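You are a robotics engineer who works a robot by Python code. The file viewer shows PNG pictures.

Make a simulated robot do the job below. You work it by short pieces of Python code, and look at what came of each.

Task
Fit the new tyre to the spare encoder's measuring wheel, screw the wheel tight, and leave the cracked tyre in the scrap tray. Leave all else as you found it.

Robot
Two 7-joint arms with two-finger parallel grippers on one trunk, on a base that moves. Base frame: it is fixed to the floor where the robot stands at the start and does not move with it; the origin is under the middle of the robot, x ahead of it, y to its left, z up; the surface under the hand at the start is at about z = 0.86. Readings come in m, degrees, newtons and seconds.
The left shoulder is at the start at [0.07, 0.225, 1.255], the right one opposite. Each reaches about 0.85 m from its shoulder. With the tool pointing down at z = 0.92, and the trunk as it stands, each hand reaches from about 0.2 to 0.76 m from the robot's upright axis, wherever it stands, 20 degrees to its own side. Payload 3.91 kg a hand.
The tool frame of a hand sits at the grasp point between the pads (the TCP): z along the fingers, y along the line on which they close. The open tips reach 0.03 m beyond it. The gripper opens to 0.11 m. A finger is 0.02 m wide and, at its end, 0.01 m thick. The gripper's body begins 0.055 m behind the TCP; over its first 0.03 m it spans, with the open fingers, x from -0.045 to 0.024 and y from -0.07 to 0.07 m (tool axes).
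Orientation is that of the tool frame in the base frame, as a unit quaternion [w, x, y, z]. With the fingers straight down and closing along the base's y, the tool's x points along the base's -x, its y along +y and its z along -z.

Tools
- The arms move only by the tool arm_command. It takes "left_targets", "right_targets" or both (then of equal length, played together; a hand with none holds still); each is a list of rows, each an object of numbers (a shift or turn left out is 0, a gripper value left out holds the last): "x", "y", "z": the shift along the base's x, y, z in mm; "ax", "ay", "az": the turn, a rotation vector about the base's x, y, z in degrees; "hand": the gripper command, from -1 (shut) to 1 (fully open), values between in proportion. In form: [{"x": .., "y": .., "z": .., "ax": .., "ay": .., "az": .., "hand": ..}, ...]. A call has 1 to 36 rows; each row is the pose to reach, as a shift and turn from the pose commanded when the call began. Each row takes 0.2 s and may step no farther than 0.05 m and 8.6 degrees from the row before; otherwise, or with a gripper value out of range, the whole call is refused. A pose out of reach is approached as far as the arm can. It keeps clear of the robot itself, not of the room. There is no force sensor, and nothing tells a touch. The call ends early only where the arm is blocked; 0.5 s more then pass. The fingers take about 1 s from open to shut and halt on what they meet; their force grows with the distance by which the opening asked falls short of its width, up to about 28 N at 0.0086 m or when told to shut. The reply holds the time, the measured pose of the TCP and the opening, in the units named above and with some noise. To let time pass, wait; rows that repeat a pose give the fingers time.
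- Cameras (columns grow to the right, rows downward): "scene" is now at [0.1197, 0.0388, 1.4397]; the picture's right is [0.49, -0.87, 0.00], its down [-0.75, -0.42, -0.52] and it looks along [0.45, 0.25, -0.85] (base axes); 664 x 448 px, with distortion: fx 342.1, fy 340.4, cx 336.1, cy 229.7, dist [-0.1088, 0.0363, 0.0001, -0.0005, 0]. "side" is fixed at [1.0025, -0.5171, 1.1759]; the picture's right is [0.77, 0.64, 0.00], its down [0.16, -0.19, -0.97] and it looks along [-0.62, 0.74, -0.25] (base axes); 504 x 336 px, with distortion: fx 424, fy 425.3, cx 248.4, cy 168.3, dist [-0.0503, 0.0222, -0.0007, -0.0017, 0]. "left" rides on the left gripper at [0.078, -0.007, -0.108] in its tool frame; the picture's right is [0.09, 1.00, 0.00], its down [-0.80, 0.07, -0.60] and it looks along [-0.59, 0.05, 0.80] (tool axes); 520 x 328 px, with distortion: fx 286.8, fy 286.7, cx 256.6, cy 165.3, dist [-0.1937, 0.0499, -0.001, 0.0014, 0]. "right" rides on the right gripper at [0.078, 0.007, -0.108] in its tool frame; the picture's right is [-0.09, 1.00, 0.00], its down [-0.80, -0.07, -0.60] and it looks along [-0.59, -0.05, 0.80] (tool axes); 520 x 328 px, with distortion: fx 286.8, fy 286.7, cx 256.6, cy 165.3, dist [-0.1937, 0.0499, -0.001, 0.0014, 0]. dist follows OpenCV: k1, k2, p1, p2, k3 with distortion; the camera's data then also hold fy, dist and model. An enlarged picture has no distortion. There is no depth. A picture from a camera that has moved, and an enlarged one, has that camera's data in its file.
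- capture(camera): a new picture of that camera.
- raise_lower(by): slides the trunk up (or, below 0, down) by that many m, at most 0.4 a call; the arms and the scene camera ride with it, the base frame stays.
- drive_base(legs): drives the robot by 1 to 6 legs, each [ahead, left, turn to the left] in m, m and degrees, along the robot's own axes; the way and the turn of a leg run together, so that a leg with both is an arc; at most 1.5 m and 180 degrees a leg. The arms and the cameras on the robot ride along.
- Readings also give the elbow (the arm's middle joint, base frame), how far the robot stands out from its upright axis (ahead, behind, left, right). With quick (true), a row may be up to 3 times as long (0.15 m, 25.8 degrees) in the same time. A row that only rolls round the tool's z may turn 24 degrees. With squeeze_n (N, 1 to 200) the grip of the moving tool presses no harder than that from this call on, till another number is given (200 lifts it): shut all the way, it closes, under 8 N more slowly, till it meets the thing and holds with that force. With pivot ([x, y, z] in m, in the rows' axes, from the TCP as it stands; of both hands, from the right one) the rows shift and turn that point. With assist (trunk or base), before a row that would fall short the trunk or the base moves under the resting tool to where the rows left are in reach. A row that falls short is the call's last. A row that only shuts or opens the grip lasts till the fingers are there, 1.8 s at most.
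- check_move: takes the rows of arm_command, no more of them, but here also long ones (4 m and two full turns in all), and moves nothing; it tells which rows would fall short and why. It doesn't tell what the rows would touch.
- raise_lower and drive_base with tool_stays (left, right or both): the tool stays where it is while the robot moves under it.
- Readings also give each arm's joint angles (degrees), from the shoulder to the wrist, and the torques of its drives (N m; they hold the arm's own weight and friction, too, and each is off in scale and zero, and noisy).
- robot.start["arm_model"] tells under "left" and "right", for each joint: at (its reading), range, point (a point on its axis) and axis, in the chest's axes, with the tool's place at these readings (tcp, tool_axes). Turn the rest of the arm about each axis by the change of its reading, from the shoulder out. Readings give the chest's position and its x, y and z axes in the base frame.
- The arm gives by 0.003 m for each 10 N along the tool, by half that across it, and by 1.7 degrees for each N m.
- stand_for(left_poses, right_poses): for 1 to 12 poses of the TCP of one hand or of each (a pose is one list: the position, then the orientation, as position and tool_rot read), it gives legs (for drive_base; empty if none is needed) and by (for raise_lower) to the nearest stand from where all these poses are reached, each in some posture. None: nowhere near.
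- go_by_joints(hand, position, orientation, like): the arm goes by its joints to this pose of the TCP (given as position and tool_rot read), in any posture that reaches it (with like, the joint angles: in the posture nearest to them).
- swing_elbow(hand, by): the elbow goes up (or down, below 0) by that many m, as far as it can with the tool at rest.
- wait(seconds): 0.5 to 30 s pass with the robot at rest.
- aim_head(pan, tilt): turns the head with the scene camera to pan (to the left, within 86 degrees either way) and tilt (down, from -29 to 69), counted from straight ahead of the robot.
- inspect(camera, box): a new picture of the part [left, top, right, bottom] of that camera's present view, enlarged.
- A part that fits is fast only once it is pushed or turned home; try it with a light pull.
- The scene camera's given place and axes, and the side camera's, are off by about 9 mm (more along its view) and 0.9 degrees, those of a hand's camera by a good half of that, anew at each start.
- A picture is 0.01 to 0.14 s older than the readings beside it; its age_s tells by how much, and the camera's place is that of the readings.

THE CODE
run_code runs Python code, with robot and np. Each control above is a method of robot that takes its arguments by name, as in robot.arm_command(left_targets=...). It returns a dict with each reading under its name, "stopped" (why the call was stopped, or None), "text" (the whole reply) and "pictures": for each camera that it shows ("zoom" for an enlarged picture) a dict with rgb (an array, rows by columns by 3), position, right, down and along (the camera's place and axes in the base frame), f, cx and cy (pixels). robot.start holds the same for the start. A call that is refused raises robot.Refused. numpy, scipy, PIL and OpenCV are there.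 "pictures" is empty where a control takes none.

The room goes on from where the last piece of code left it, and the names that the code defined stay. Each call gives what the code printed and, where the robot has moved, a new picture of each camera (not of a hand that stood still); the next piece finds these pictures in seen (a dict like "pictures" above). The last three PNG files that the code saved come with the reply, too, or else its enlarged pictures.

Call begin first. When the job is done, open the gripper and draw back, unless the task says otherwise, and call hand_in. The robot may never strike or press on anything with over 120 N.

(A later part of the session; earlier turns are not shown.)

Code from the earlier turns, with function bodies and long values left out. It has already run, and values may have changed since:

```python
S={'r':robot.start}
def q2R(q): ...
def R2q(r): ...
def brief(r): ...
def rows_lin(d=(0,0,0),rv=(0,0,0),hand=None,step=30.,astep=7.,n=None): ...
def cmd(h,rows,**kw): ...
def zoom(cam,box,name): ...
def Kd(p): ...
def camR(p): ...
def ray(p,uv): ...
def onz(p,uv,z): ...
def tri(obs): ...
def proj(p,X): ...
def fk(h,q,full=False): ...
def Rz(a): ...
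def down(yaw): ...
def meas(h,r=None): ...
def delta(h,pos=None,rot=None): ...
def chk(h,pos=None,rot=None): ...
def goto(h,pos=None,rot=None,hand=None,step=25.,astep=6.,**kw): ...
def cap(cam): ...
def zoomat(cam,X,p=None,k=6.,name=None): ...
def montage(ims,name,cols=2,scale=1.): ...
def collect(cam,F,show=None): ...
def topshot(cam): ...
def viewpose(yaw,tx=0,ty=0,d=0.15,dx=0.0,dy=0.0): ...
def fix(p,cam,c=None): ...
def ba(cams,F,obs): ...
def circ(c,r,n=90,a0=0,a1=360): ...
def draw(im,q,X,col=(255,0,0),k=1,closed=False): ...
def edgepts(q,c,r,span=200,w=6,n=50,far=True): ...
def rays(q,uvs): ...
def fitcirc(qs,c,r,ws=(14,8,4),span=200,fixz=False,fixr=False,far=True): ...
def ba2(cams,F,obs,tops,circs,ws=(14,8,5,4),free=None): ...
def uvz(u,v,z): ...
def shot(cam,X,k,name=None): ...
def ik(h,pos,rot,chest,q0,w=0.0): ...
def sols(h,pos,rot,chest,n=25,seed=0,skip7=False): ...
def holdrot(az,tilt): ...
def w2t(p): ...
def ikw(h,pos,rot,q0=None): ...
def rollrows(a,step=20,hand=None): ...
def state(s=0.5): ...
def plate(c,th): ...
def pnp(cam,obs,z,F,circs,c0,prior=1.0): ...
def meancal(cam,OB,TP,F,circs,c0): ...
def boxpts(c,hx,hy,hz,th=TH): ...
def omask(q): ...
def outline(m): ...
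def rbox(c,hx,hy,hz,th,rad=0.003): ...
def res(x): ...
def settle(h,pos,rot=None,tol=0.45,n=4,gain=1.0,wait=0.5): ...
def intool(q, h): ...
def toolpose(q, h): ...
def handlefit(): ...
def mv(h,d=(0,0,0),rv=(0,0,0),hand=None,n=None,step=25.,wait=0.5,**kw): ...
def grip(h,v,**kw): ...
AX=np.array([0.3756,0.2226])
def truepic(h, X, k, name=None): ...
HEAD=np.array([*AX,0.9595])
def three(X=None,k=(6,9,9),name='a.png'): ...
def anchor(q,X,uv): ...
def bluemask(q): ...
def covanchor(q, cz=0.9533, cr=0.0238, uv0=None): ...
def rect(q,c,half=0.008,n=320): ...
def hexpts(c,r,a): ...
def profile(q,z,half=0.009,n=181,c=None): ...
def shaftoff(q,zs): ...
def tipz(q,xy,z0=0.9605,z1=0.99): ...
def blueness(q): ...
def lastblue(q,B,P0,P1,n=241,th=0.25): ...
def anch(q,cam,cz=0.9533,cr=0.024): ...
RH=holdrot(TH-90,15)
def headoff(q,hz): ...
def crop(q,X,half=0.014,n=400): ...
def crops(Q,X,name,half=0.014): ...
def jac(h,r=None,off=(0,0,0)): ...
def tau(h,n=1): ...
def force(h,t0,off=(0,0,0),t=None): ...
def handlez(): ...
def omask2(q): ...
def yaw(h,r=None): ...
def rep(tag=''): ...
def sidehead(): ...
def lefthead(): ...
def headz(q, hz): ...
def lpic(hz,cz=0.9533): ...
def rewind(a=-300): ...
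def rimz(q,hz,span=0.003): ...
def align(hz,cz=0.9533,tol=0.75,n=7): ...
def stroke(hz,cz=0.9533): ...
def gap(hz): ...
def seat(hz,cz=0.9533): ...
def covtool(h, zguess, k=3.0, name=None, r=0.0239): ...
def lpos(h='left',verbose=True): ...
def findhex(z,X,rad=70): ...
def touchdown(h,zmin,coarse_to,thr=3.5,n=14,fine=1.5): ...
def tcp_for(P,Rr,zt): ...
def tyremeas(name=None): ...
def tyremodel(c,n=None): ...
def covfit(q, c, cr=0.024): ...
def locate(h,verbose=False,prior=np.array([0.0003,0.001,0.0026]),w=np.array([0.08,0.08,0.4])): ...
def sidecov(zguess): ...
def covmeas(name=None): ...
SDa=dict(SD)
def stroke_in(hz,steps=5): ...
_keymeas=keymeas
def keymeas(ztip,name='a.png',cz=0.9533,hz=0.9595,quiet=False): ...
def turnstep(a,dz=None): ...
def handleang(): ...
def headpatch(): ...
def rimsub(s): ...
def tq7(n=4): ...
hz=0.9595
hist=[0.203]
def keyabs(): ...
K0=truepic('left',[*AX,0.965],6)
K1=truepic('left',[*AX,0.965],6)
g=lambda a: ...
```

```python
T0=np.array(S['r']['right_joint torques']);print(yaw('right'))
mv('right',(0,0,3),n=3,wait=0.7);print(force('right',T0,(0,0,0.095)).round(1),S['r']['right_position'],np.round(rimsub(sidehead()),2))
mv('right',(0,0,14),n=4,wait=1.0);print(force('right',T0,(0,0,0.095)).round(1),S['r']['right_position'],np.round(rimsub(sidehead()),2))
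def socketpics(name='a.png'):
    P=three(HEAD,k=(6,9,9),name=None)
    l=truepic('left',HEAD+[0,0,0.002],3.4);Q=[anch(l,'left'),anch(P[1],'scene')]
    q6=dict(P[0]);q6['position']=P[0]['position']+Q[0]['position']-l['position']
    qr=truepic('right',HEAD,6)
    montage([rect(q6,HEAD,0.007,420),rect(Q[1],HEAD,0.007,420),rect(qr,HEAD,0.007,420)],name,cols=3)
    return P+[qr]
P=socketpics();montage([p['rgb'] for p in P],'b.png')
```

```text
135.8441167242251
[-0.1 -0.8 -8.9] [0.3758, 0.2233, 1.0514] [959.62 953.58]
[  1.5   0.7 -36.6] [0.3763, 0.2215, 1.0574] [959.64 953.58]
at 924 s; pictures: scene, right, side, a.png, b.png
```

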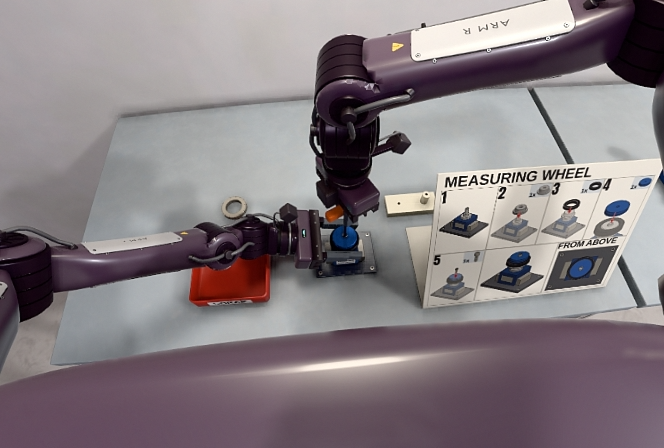

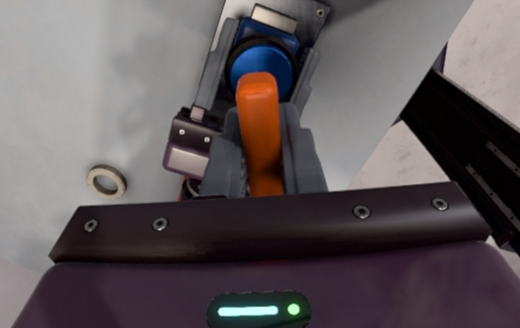

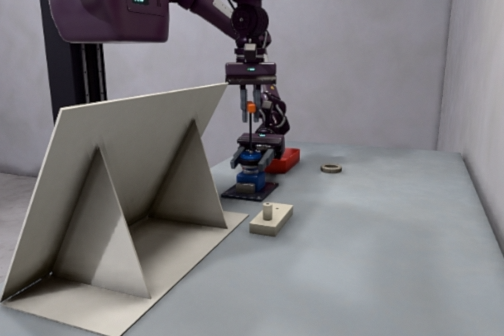

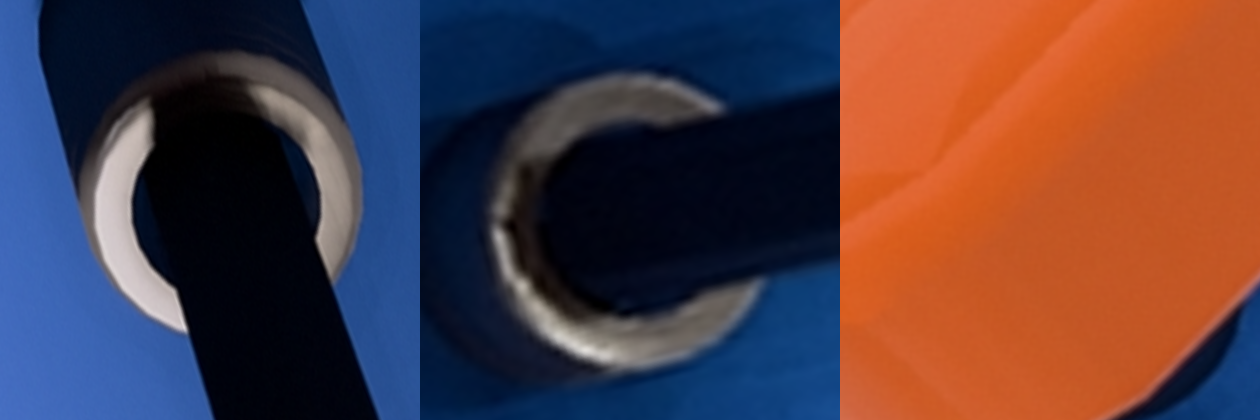

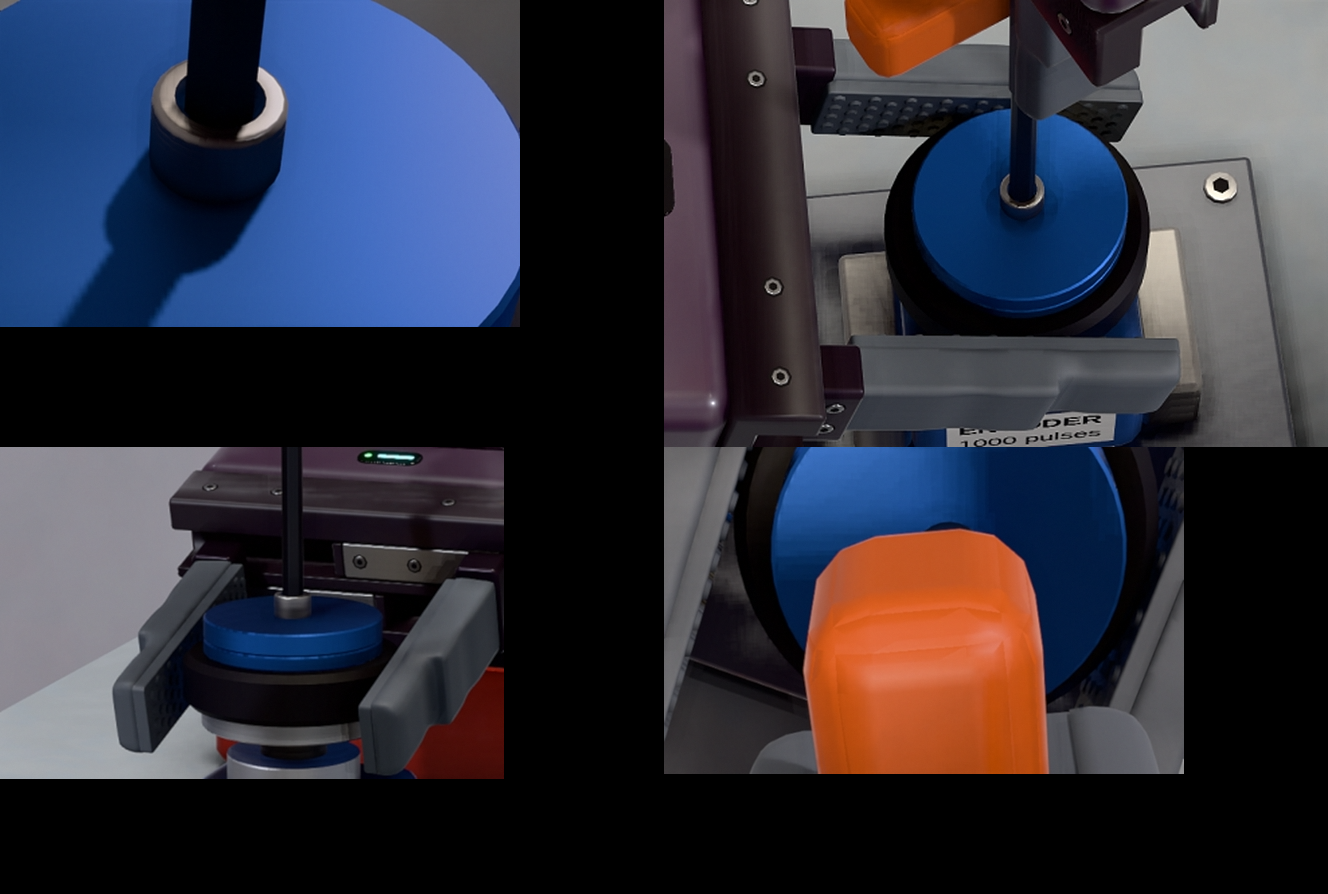

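```python
mv('right',(0,0,-8),n=4,wait=0.7);F=force('right',T0,(0,0,0.1));print(F.round(1),S['r']['right_position'],S['r']['right_gripper_width'])
for i in range(4):
    if F[2]>-3.5: break
    mv('right',(0,0,max(-3,(F[2]+2)*0.3)),n=2,wait=0.7);F=force('right',T0,(0,0,0.1));print(F.round(1),S['r']['right_position'])
print(keyabs(),tq7(3),np.round(rimsub(sidehead()),2))
a=shot('side',[*AX,1.02],2.6);b=truepic('left',[*AX,0.965],6)
montage([a['rgb'],g(b['rgb'])],'a.png',scale=1.4)
```

```text
[  2.2  -0.5 -10. ] [0.376, 0.2218, 1.0574] 0.0151
[ 2.6 -0.1 -3.6] [0.375, 0.2223, 1.0562]
[ 1.1 -0.9  2. ] [0.3753, 0.2225, 1.0561]
(np.float64(135.58899723346136), np.float64(1.1301541171531015)) -0.3 [959.62 953.58]
at 930 s; pictures: scene, side, a.png
```

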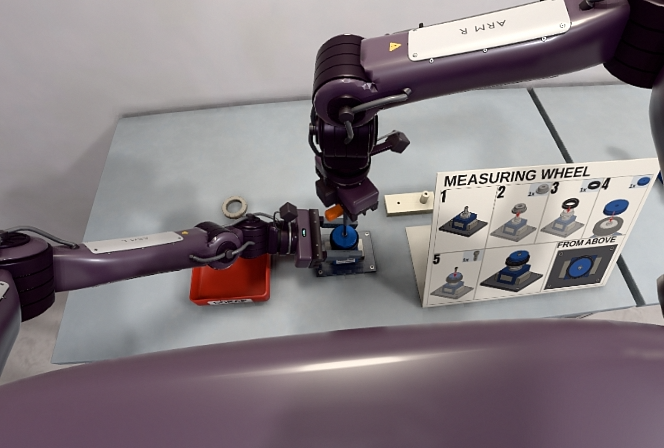

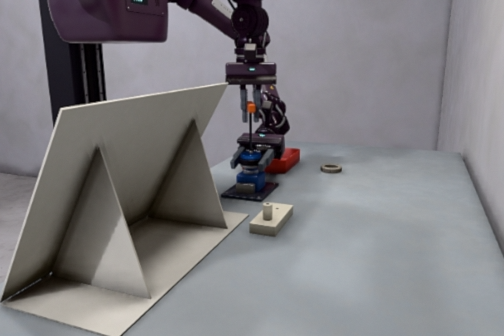

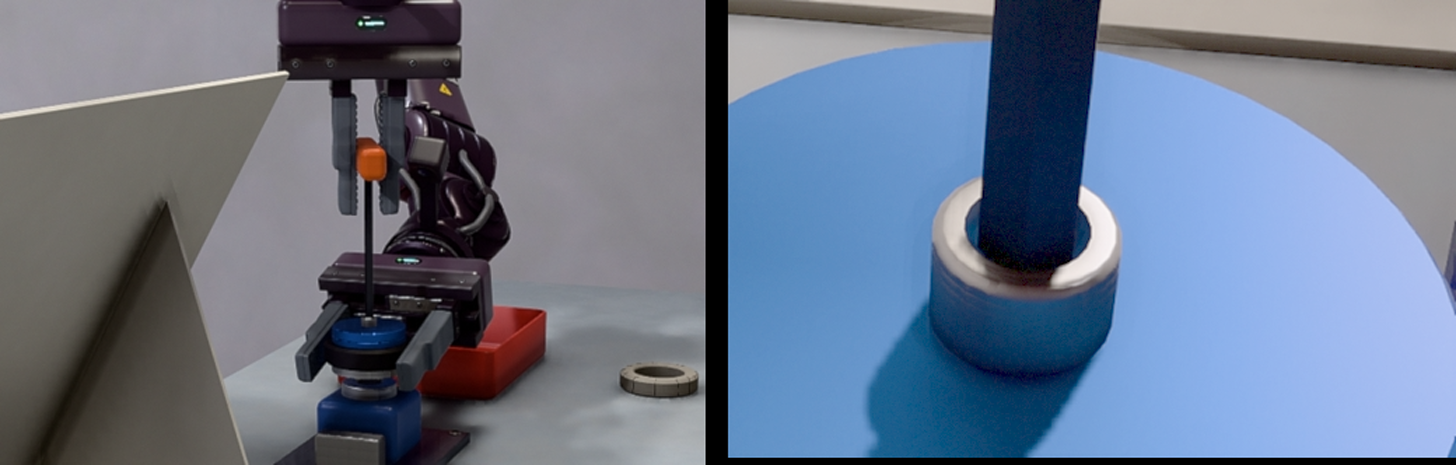

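```python
LOG=[]
for i in range(9):
    turnstep(-4,0);t=tq7(3);y,ha=keyabs();print('      tq %.3f handle %.2f'%(t,ha),np.round(rimsub(sidehead()),2))
    if t>-0.07: break
a=shot('side',[*AX,1.02],2.6);b=truepic('left',[*AX,0.965],6)
montage([a['rgb'],g(b['rgb'])],'a.png',scale=1.4)
```

```text
sum -4 yaw 132.1 tq7 -0.12 w 0.0151/0.0581 z 1.0561 head 0.9594 [ 0.1 -1.8  3.4] Ltq [4.39, 1.5, 0.87, 0.11] Lyaw -70.2
      tq -0.183 handle 1.09 [959.62 953.58]
   sum -8 yaw 127.9 tq7 0.01 w 0.0151/0.0581 z 1.0571 head 0.9594 [-0.4 -1.4  2.6] Ltq [4.32, 1.54, 0.88, 0.15] Lyaw -70.2
      tq -0.040 handle 1.04 [959.62 953.56]
at 935 s; pictures: scene, right, side, a.png
```

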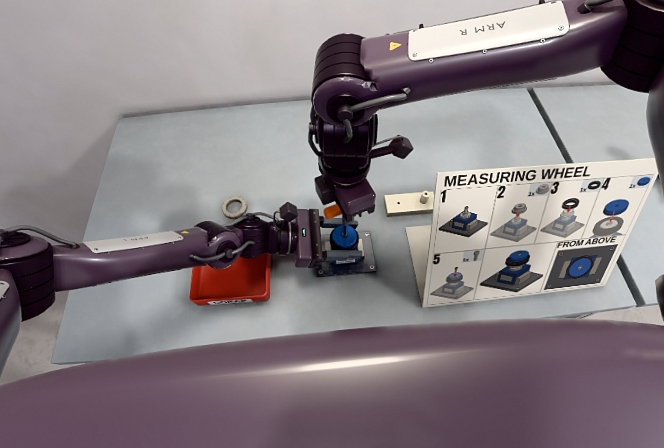

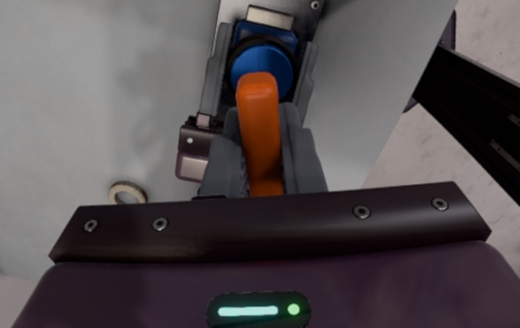

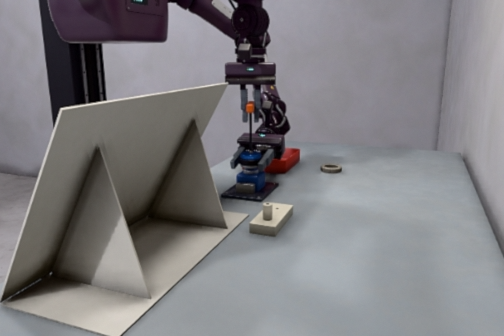

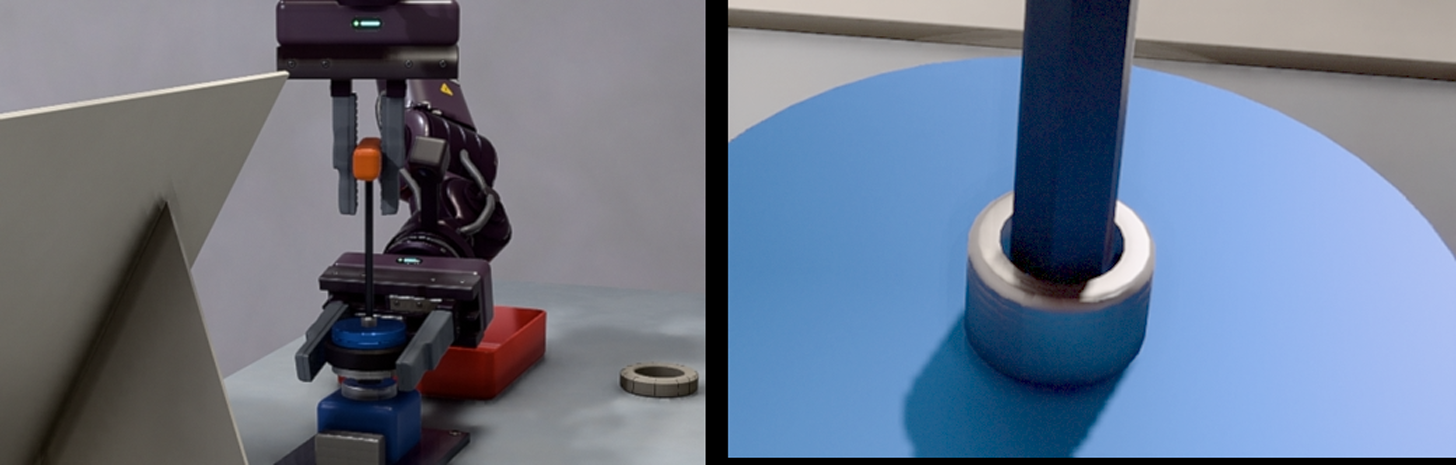

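```python
turnstep(-7,0);print(tq7(3))
for i,dz in enumerate((2,2,2,3,8)):
    mv('right',(0,0,dz),n=3,wait=0.7);F=force('right',T0,(0,0,0.1));print(F.round(1),S['r']['right_position'],S['r']['right_joint torques'][6])
    if F[2]<-9: print('still stuck');break
P=socketpics();montage([p['rgb'] for p in P],'b.png');print(yaw('right'),np.round(rimsub(sidehead()),2))
```

```text
sum -15 yaw 120.8 tq7 0.00 w 0.0151/0.0581 z 1.0571 head 0.9594 [-0.8 -0.3  4.2] Ltq [4.56, 1.39, 0.83, 0.15] Lyaw -70.4
0.0
[ 0.   1.2 -3.4] [0.3769, 0.2215, 1.0581] -0.04
[ 0.7  0.3 -2.9] [0.3733, 0.2227, 1.0616] -0.02
[ 0.6  0.3 -2.6] [0.3739, 0.222, 1.062] 0.0
[ 0.6  0.3 -2.8] [0.3766, 0.2206, 1.0654] -0.04
[ 0.4  0.1 -2.4] [0.3753, 0.2226, 1.0758] 0.0
121.7464422751473 [959.68 953.58]
at 946 s; pictures: scene, right, side, a.png, b.png
```

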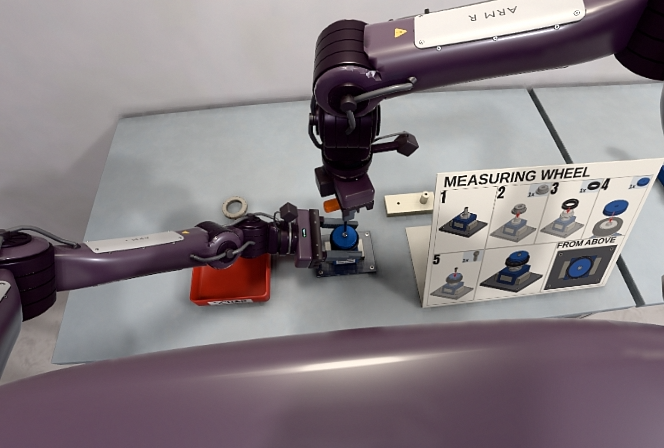

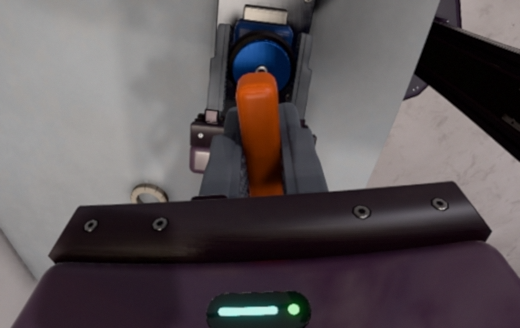

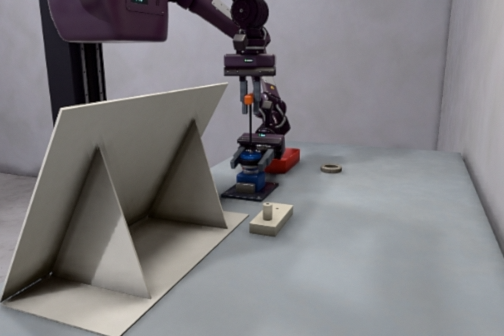

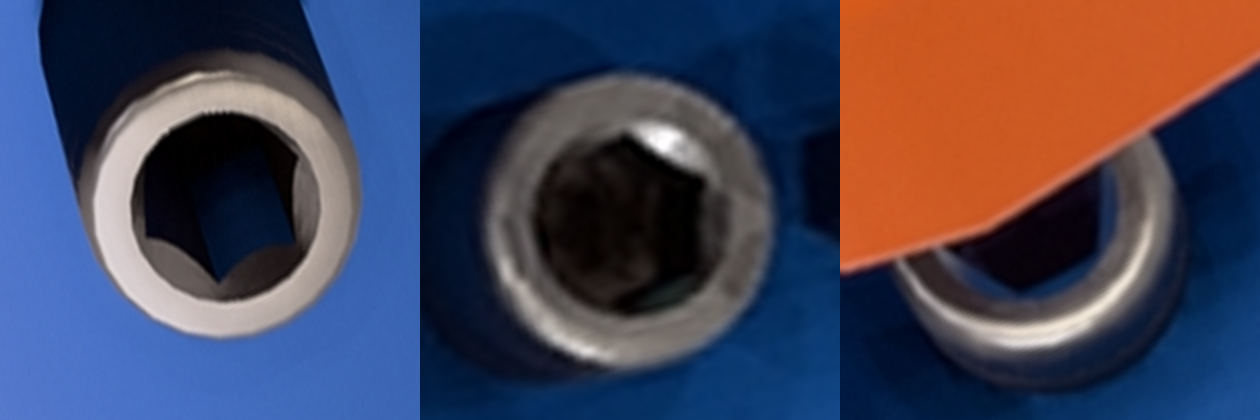

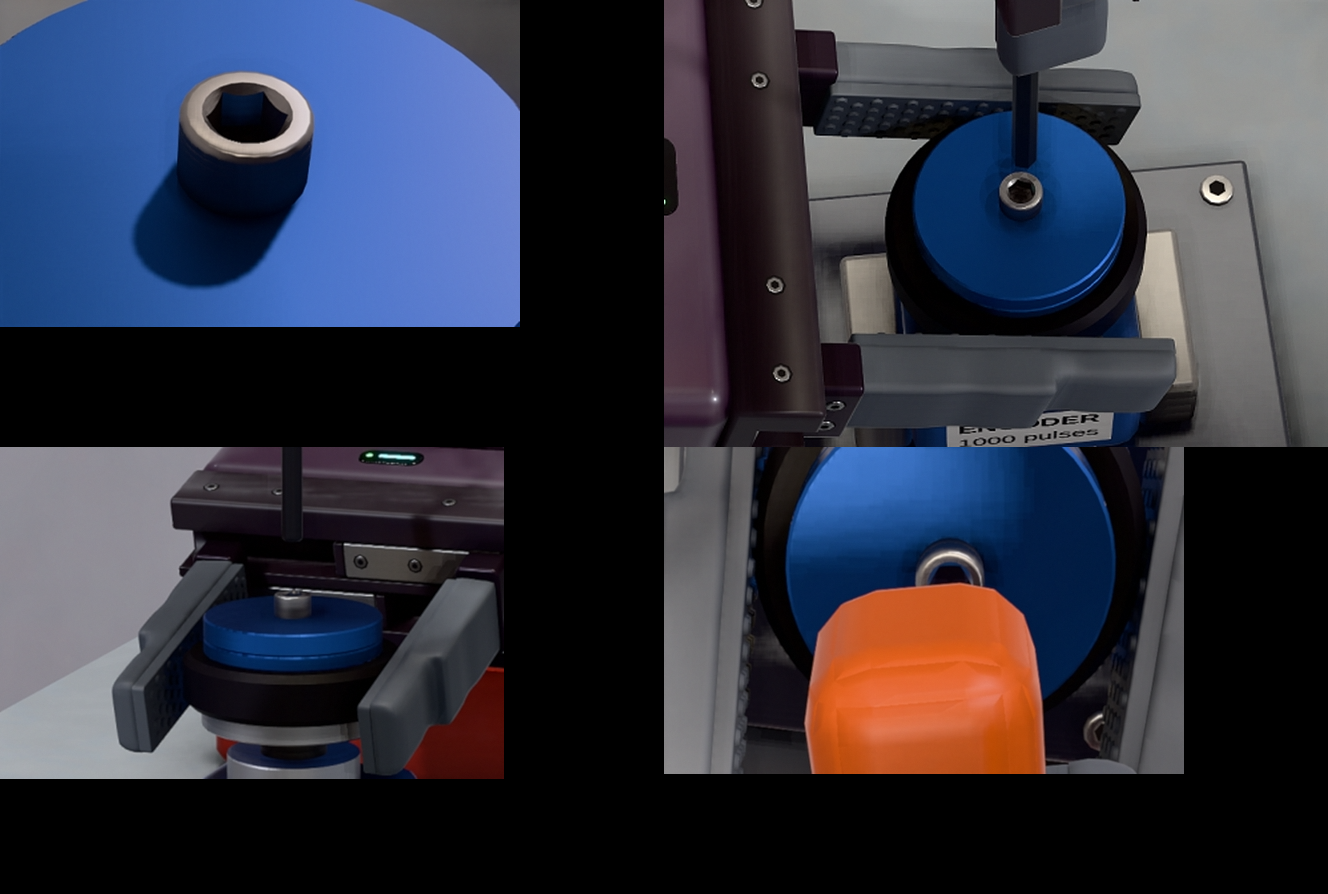

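```python
TIP=0.1010
def gap(hz): return (S['r']['right_position'][2]-TIP-hz)*1000
def keymeas(ztip,name='a.png',cz=0.9533,hz=0.9595,quiet=False):
    e,Q=_keymeas(max(hz+0.001,S['r']['right_position'][2]-TIP),name,cz,hz,quiet);e[2]=gap(hz);return e,Q
hz=0.9594
e,Q=keymeas(0,None,hz=hz);print(e,'tip in tool',meas('right')[1].inv().apply(np.r_[AX+e[:2]/1000,hz+e[2]/1000]-meas('right')[0])*1000)
mv('right',(-e[0],-e[1],-(e[2]-4)),rv=(0,0,118.5-yaw('right')),n=4,wait=0.8)
ok=seat(hz);print(ok,yaw('right'),tq7(3))
LOG=[];tot=0
if ok:
    for a in [-6,-3,-3,-2,-2,-2,-2]:
        turnstep(a,0);tot+=a;t=tq7(5);ha=handleang();print('      tq %.3f handle %.2f'%(t,ha),np.round(rimsub(sidehead()),2))
        if t>0.27 or S['r']['right_gripper_width']>0.0158: break
```

```text
left key 1.15 +-0.00 (w 4.5, s 2.18) head 0.53 (w 9.6)
  scene key -0.55 +-0.04 (w 5.5, s 0.82) head -0.32 (w 10.0)
[ 0.6763 -0.1021 15.4   ] tip in tool [  0.2276  -1.031  100.9993]
  try 0 1 e [-0.36  0.21  0.2 ] -> [-0.19  0.66 -1.3 ] F [-0.4 -0.  -0.2]
  try 1 3 e [ 0.17 -0.38 -0.1 ] -> [ 0.27  0.15 -1.6 ] F [-0.7 -0.1  0.4]
  seated depth 3.0 F [ 1.  -0.7  2. ]
True 118.40635411787369 -0.03333333333333333
   sum -6 yaw 112.7 tq7 -0.10 w 0.0151/0.0581 z 1.0588 head 0.9594 [-0.2  1.  -1.1] Ltq [3.68, 1.45, 0.77, 0.17] Lyaw -70.4
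      tq -0.014 handle 0.84 [959.62 953.56]
   sum -9 yaw 109.8 tq7 0.00 w 0.0151/0.0581 z 1.0587 head 0.9594 [ 1.   1.3 -1. ] Ltq [3.57, 1.47, 0.65, 0.25] Lyaw -70.4
      tq -0.014 handle 0.85 [959.62 953.56]
   sum -12 yaw 106.4 tq7 0.01 w 0.0151/0.0581 z 1.0570 head 0.9594 [ 1.   2.3 -0.9] Ltq [3.72, 1.51, 0.52, 0.2] Lyaw -70.5
      tq 0.000 handle 0.88 [959.62 953.58]
   sum -14 yaw 104.8 tq7 0.03 w 0.0151/0.0581 z 1.0571 head 0.9594 [ 1.4  1.3 -1.2] Ltq [3.95, 1.54, 0.53, 0.2] Lyaw -70.5
      tq 0.044 handle 0.82 [959.62 953.56]
   sum -16 yaw 102.9 tq7 0.22 w 0.0151/0.0581 z 1.0570 head 0.9594 [1.3 1.5 2.2] Ltq [3.47, 1.51, 0.68, 0.24] Lyaw -70.8
      tq 0.140 handle 0.69 [959.62 953.56]
   sum -18 yaw 101.2 tq7 0.25 w 0.0151/0.0581 z 1.0570 head 0.9594 [ 1.6 -0.4  3.2] Ltq [4.2, 1.57, 0.6, 0.26] Lyaw -70.9
      tq 0.186 handle 0.73 [959.6  953.54]
   sum -20 yaw 99.2 tq7 0.28 w 0.0151/0.0581 z 1.0563 head 0.9594 [ 2.1 -0.4  3.2] Ltq [3.7, 1.55, 0.72, 0.26] Lyaw -70.9
      tq 0.238 handle 0.72 [959.62 953.56]
at 989 s; pictures: scene, right, side, 2955_zoom.png, 2962_zoom.png, 2964_zoom.png
```

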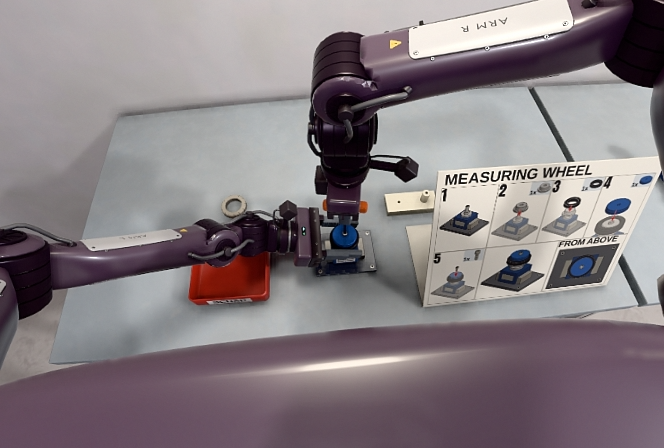

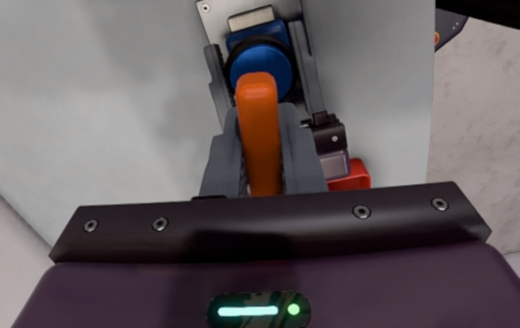

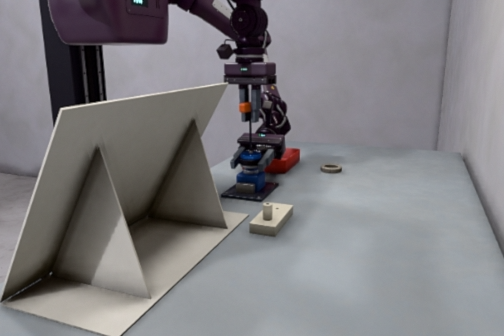

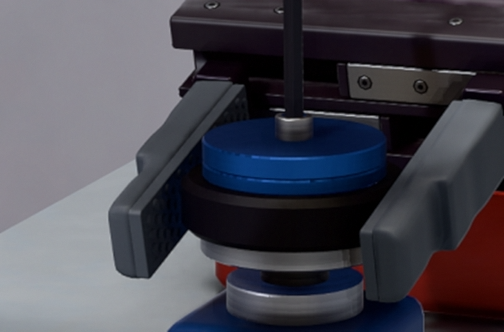

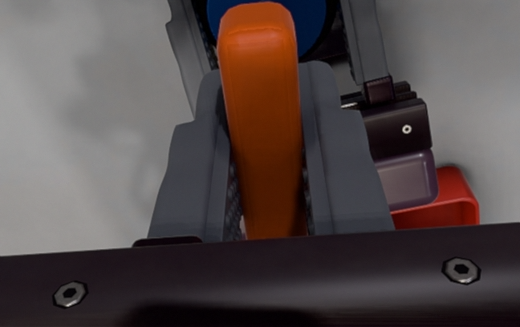

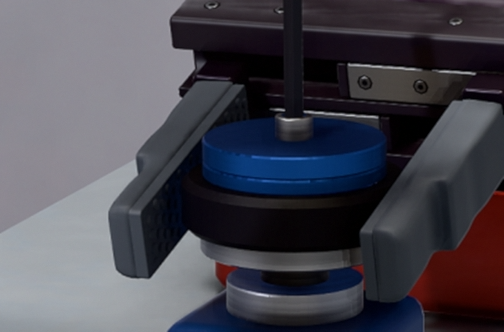

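```python
turnstep(-2,0);print('tq',tq7(6),handleang())
mv('right',rv=(0,0,19),n=4,wait=0.7);print(yaw('right'),tq7(3))
T0=np.array(S['r']['right_joint torques'])
for i,dz in enumerate((2,2,2,3,12)):
    mv('right',(0,0,dz),n=3,wait=0.7);F=force('right',T0,(0,0,0.1));print(F.round(1),S['r']['right_position'],S['r']['right_joint torques'][6])
    if F[2]<-9: print('stuck');break
P=socketpics();montage([p['rgb'] for p in P],'b.png');print(yaw('right'),np.round(rimsub(sidehead()),2))
```

```text
sum -22 yaw 97.0 tq7 0.24 w 0.0151/0.0581 z 1.0563 head 0.9594 [ 1.6 -0.3  3.8] Ltq [3.8, 1.54, 0.78, 0.23] Lyaw -70.8
tq 0.24166666666666667 0.6445447055028265
115.32124584051746 -0.02666666666666667
[0.7 0.2 0.9] [0.3748, 0.223, 1.061] -0.03
[-0.   0.2 -0.3] [0.3737, 0.2214, 1.062] -0.01
[-0.2  0.3  0.2] [0.3754, 0.2223, 1.0626] -0.01
[-0.2  0.1  0.5] [0.374, 0.2213, 1.0658] -0.01
[-0.3  0.1  0.1] [0.3751, 0.2231, 1.079] 0.0
115.32129761858211 [959.66 953.58]
at 1005 s; pictures: scene, right, side, a.png, b.png
```

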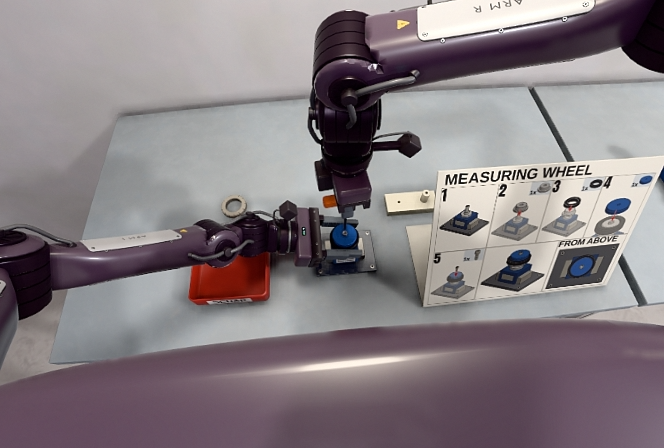

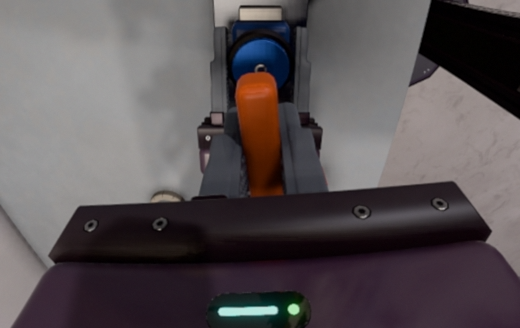

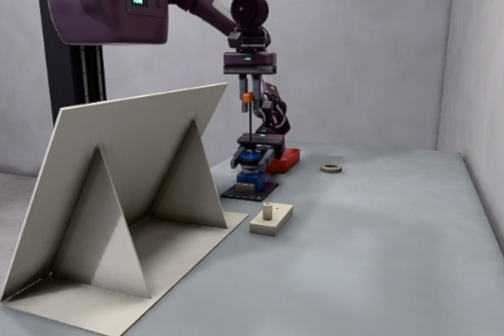

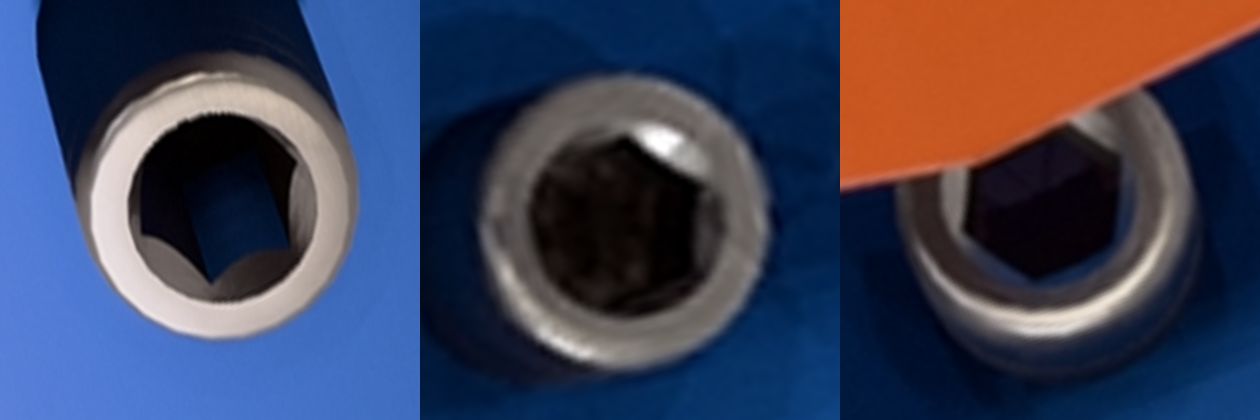

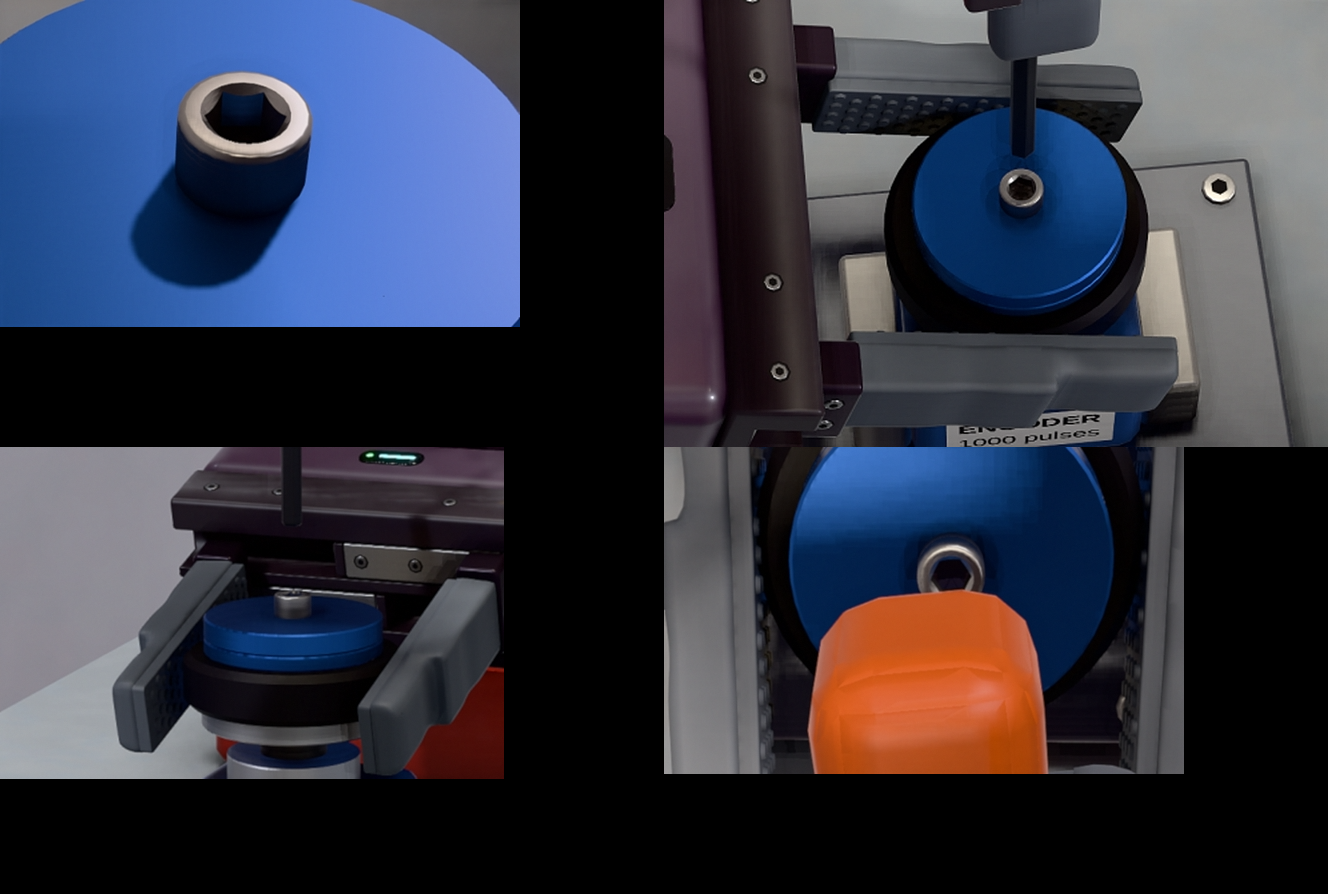

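```python
e,Q=keymeas(0,None,hz=hz,quiet=True)
mv('right',(-e[0],-e[1],-(e[2]-4)),n=4,wait=0.8)
ok=seat(hz);print(ok,yaw('right'),tq7(3))
LOG=[];tot=0;hist=[]
if ok:
    F=force('right',T0,(0,0,0.1))
    if F[2]<2: mv('right',(0,0,-0.7),n=1)
    for a in [-12,-4,-2]+[-1.5]*9:
        turnstep(a,0);tot+=a;t=tq7(7);ha=handleang();print('      tq %.3f handle %.2f'%(t,ha),np.round(rimsub(sidehead()),2));hist.append(t)
        if t>0.29 or S['r']['right_gripper_width']>0.0155 or ha<0.1: print('stiff');break
        if t<max(hist)-0.05: print('fell');break
```

```text
Traceback (most recent call last):
  File "code105", line 2, in <module>
    e,Q=keymeas(0,None,hz=hz,quiet=True)
        ~~~~~~~^^^^^^^^^^^^^^^^^^^^^^^^^
  File "code103", line 5, in keymeas
    e,Q=_keymeas(max(hz+0.001,S['r']['right_position'][2]-TIP),name,cz,hz,quiet);e[2]=gap(hz);return e,Q
        ~~~~~~~~^^^^^^^^^^^^^^^^^^^^^^^^^^^^^^^^^^^^^^^^^^^^^^^^^^^^^^^^^^^^^^^^
  File "code58", line 17, in keymeas
    o,l=shaftoff(q,ztip+np.arange(0.004,0.0101,0.001))
        ~~~~~~~~^^^^^^^^^^^^^^^^^^^^^^^^^^^^^^^^^^^^^^
  File "code46", line 30, in shaftoff
    return np.array(out),l
                         ^
UnboundLocalError: cannot access local variable 'l' where it is not associated with a value
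at 1005 s; pictures: 3007_zoom.png, 3009_zoom.png, 3011_zoom.png
```

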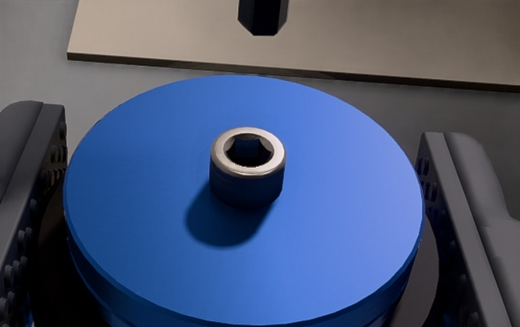

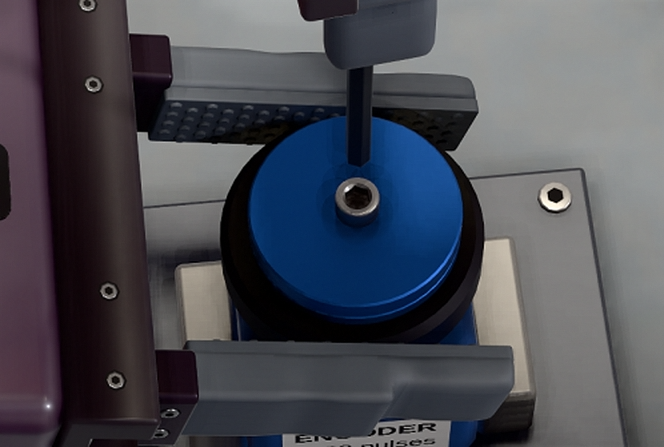

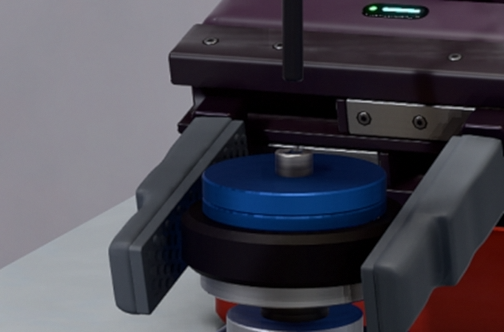

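```python
mv('right',(0,0,-(gap(hz)-5)),n=4,wait=0.8)
ok=seat(hz);print(ok,yaw('right'),tq7(3))
LOG=[];tot=0;hist=[]
if ok:
    F=force('right',T0,(0,0,0.1))
    if F[2]<2: mv('right',(0,0,-0.7),n=1)
    for a in [-12,-4,-2]+[-1.5]*9:
        turnstep(a,0);tot+=a;t=tq7(7);ha=handleang();print('      tq %.3f handle %.2f'%(t,ha),np.round(rimsub(sidehead()),2));hist.append(t)
        if t>0.29 or S['r']['right_gripper_width']>0.0155 or ha<0.1: print('stiff');break
        if t<max(hist)-0.05: print('fell');break
e,Q=keymeas(0,'a.png',hz=hz,quiet=True)
```

```text
try 0 2 e [-0.25 -0.15 -0.1 ] -> [-0.05  0.21 -1.5 ] F [ 1.4 -0.5  0.7]
  seated depth 3.1 F [1.4 1.  0.9]
True 115.32124584051746 -0.036666666666666674
   sum -12 yaw 103.4 tq7 -0.06 w 0.0151/0.0581 z 1.0574 head 0.9594 [ 0.4 -1.6  3.1] Ltq [4.56, 1.52, 0.72, 0.17] Lyaw -70.4
      tq -0.020 handle 0.71 [959.62 953.56]
   sum -16 yaw 99.7 tq7 0.16 w 0.0151/0.0581 z 1.0574 head 0.9594 [-0.4 -1.6  3.2] Ltq [4.31, 1.39, 0.89, 0.18] Lyaw -70.6
      tq 0.087 handle 0.75 [959.62 953.56]
   sum -18 yaw 97.7 tq7 0.24 w 0.0151/0.0581 z 1.0573 head 0.9594 [-0.5 -1.7  2.6] Ltq [4.7, 1.46, 0.53, 0.17] Lyaw -70.8
      tq 0.184 handle 0.56 [959.6  953.54]
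   sum -20 yaw 96.7 tq7 0.25 w 0.0151/0.0581 z 1.0573 head 0.9594 [-0.2  0.1  4.7] Ltq [4.24, 1.4, 0.8, 0.22] Lyaw -70.9
      tq 0.220 handle 0.49 [959.6  953.56]
   sum -21 yaw 94.9 tq7 0.32 w 0.0151/0.0581 z 1.0573 head 0.9594 [0.4 0.2 3.9] Ltq [4.3, 1.63, 0.77, 0.22] Lyaw -71.1
      tq 0.277 handle 0.52 [959.6  953.56]
   sum -22 yaw 93.6 tq7 0.33 w 0.0152/0.0581 z 1.0573 head 0.9594 [-0.3 -1.   2.8] Ltq [4.26, 1.48, 1.0, 0.22] Lyaw -70.7
      tq 0.289 handle 0.50 [959.6  953.56]
   sum -24 yaw 91.9 tq7 0.29 w 0.0152/0.0581 z 1.0573 head 0.9594 [ 1.3 -0.3  3.1] Ltq [4.04, 1.54, 0.87, 0.22] Lyaw -70.7
      tq 0.307 handle 0.32 [959.6  953.56]
stiff
at 1048 s; pictures: scene, right, side, a.png
```

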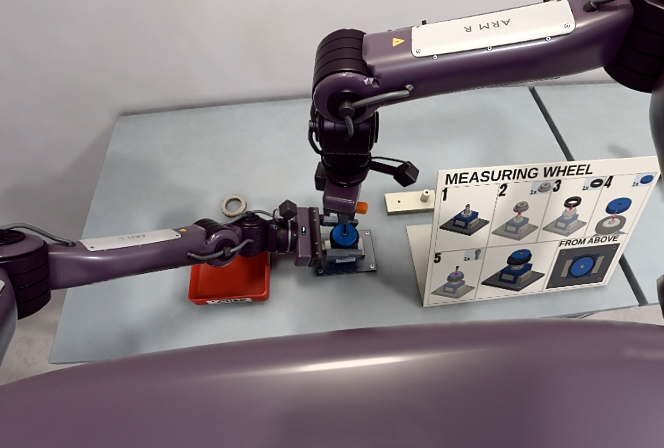

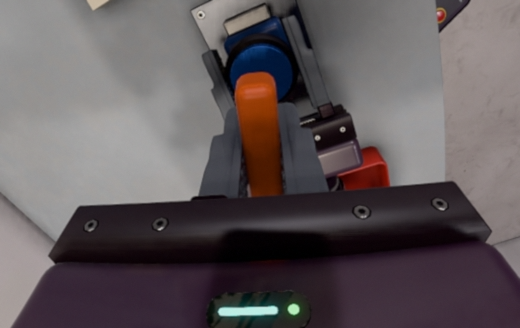

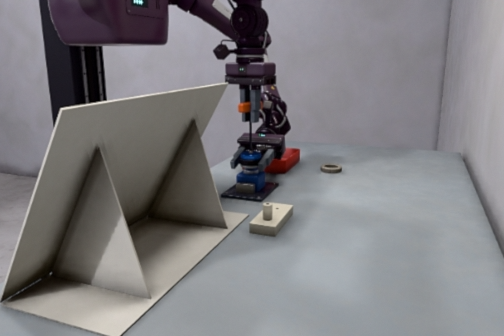

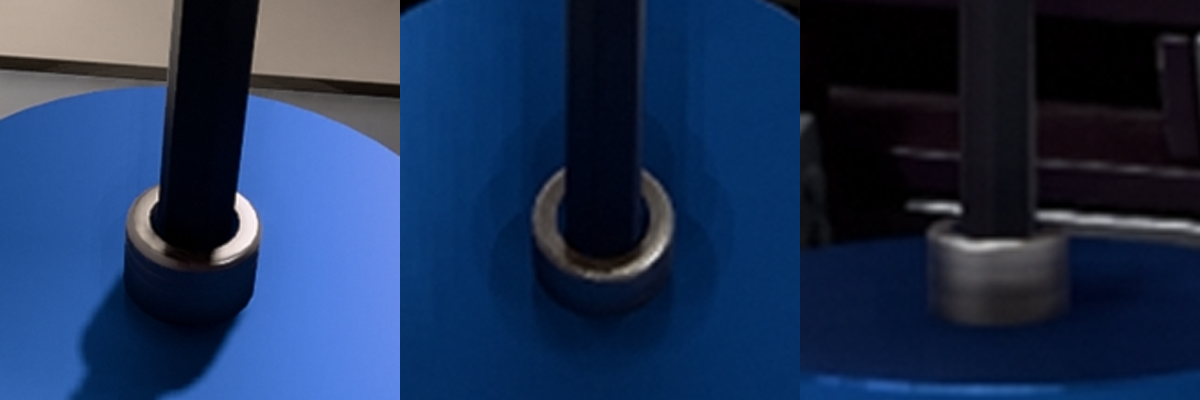

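```python
mv('right',rv=(0,0,21),n=4,wait=0.7);print(yaw('right'),tq7(3))
T0=np.array(S['r']['right_joint torques']);free=True
for i,dz in enumerate((2,2,2,3,10)):
    mv('right',(0,0,dz),n=3,wait=0.7);F=force('right',T0,(0,0,0.1));print(F.round(1),S['r']['right_position'],S['r']['right_joint torques'][6])
    if F[2]<-9: print('stuck');free=False;break
if free:
    P=socketpics();print(yaw('right'),np.round(rimsub(sidehead()),2))
    mv('right',(0,0,45),step=15,wait=0)
    print(grip('left',0.65))
    mv('left',-RH.apply([0,0,70])+np.array([0,0,12]),step=15,wait=1.0)
    S3=sidehead();q=truepic('left',[*AX,0.94],2.8)
    montage([crop(SDa,HEAD-[0,0,0.012],0.034,520),crop(S3,HEAD-[0,0,0.012],0.034,520),g(q['rgb'])],'b.png',cols=3)
    brief(S['r'])
```

```text
112.33415442409748 0.0
[ 0.1 -1.2 -1.7] [0.3759, 0.2221, 1.0572] -0.02
[ 0.3  0.1 -2.2] [0.3754, 0.2224, 1.0601] -0.01
[ 0.2 -0.3 -1.8] [0.3761, 0.2219, 1.0622] -0.04
[ 0.4 -0.5 -2.2] [0.3747, 0.2225, 1.0654] -0.04
[-0.1 -0.4 -0.7] [0.374, 0.2223, 1.074] -0.03
112.42939048514269 [959.64 953.58]
0.0909
t 1065.3 stopped None
left [0.352, 0.2854, 0.9647] [0.353, 0.646, -0.458, 0.5] 0.0909 [56.4, 43.6, -108.0, 85.5, 3.2, 39.1, -133.2]
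right [0.3752, 0.2235, 1.1206] [0.002, 0.831, -0.556, 0.001] 0.0151 [108.0, 19.7, -110.4, 106.1, -72.0, 12.2, 82.6]
at 1065 s; pictures: scene, right, left, side, a.png, b.png
```

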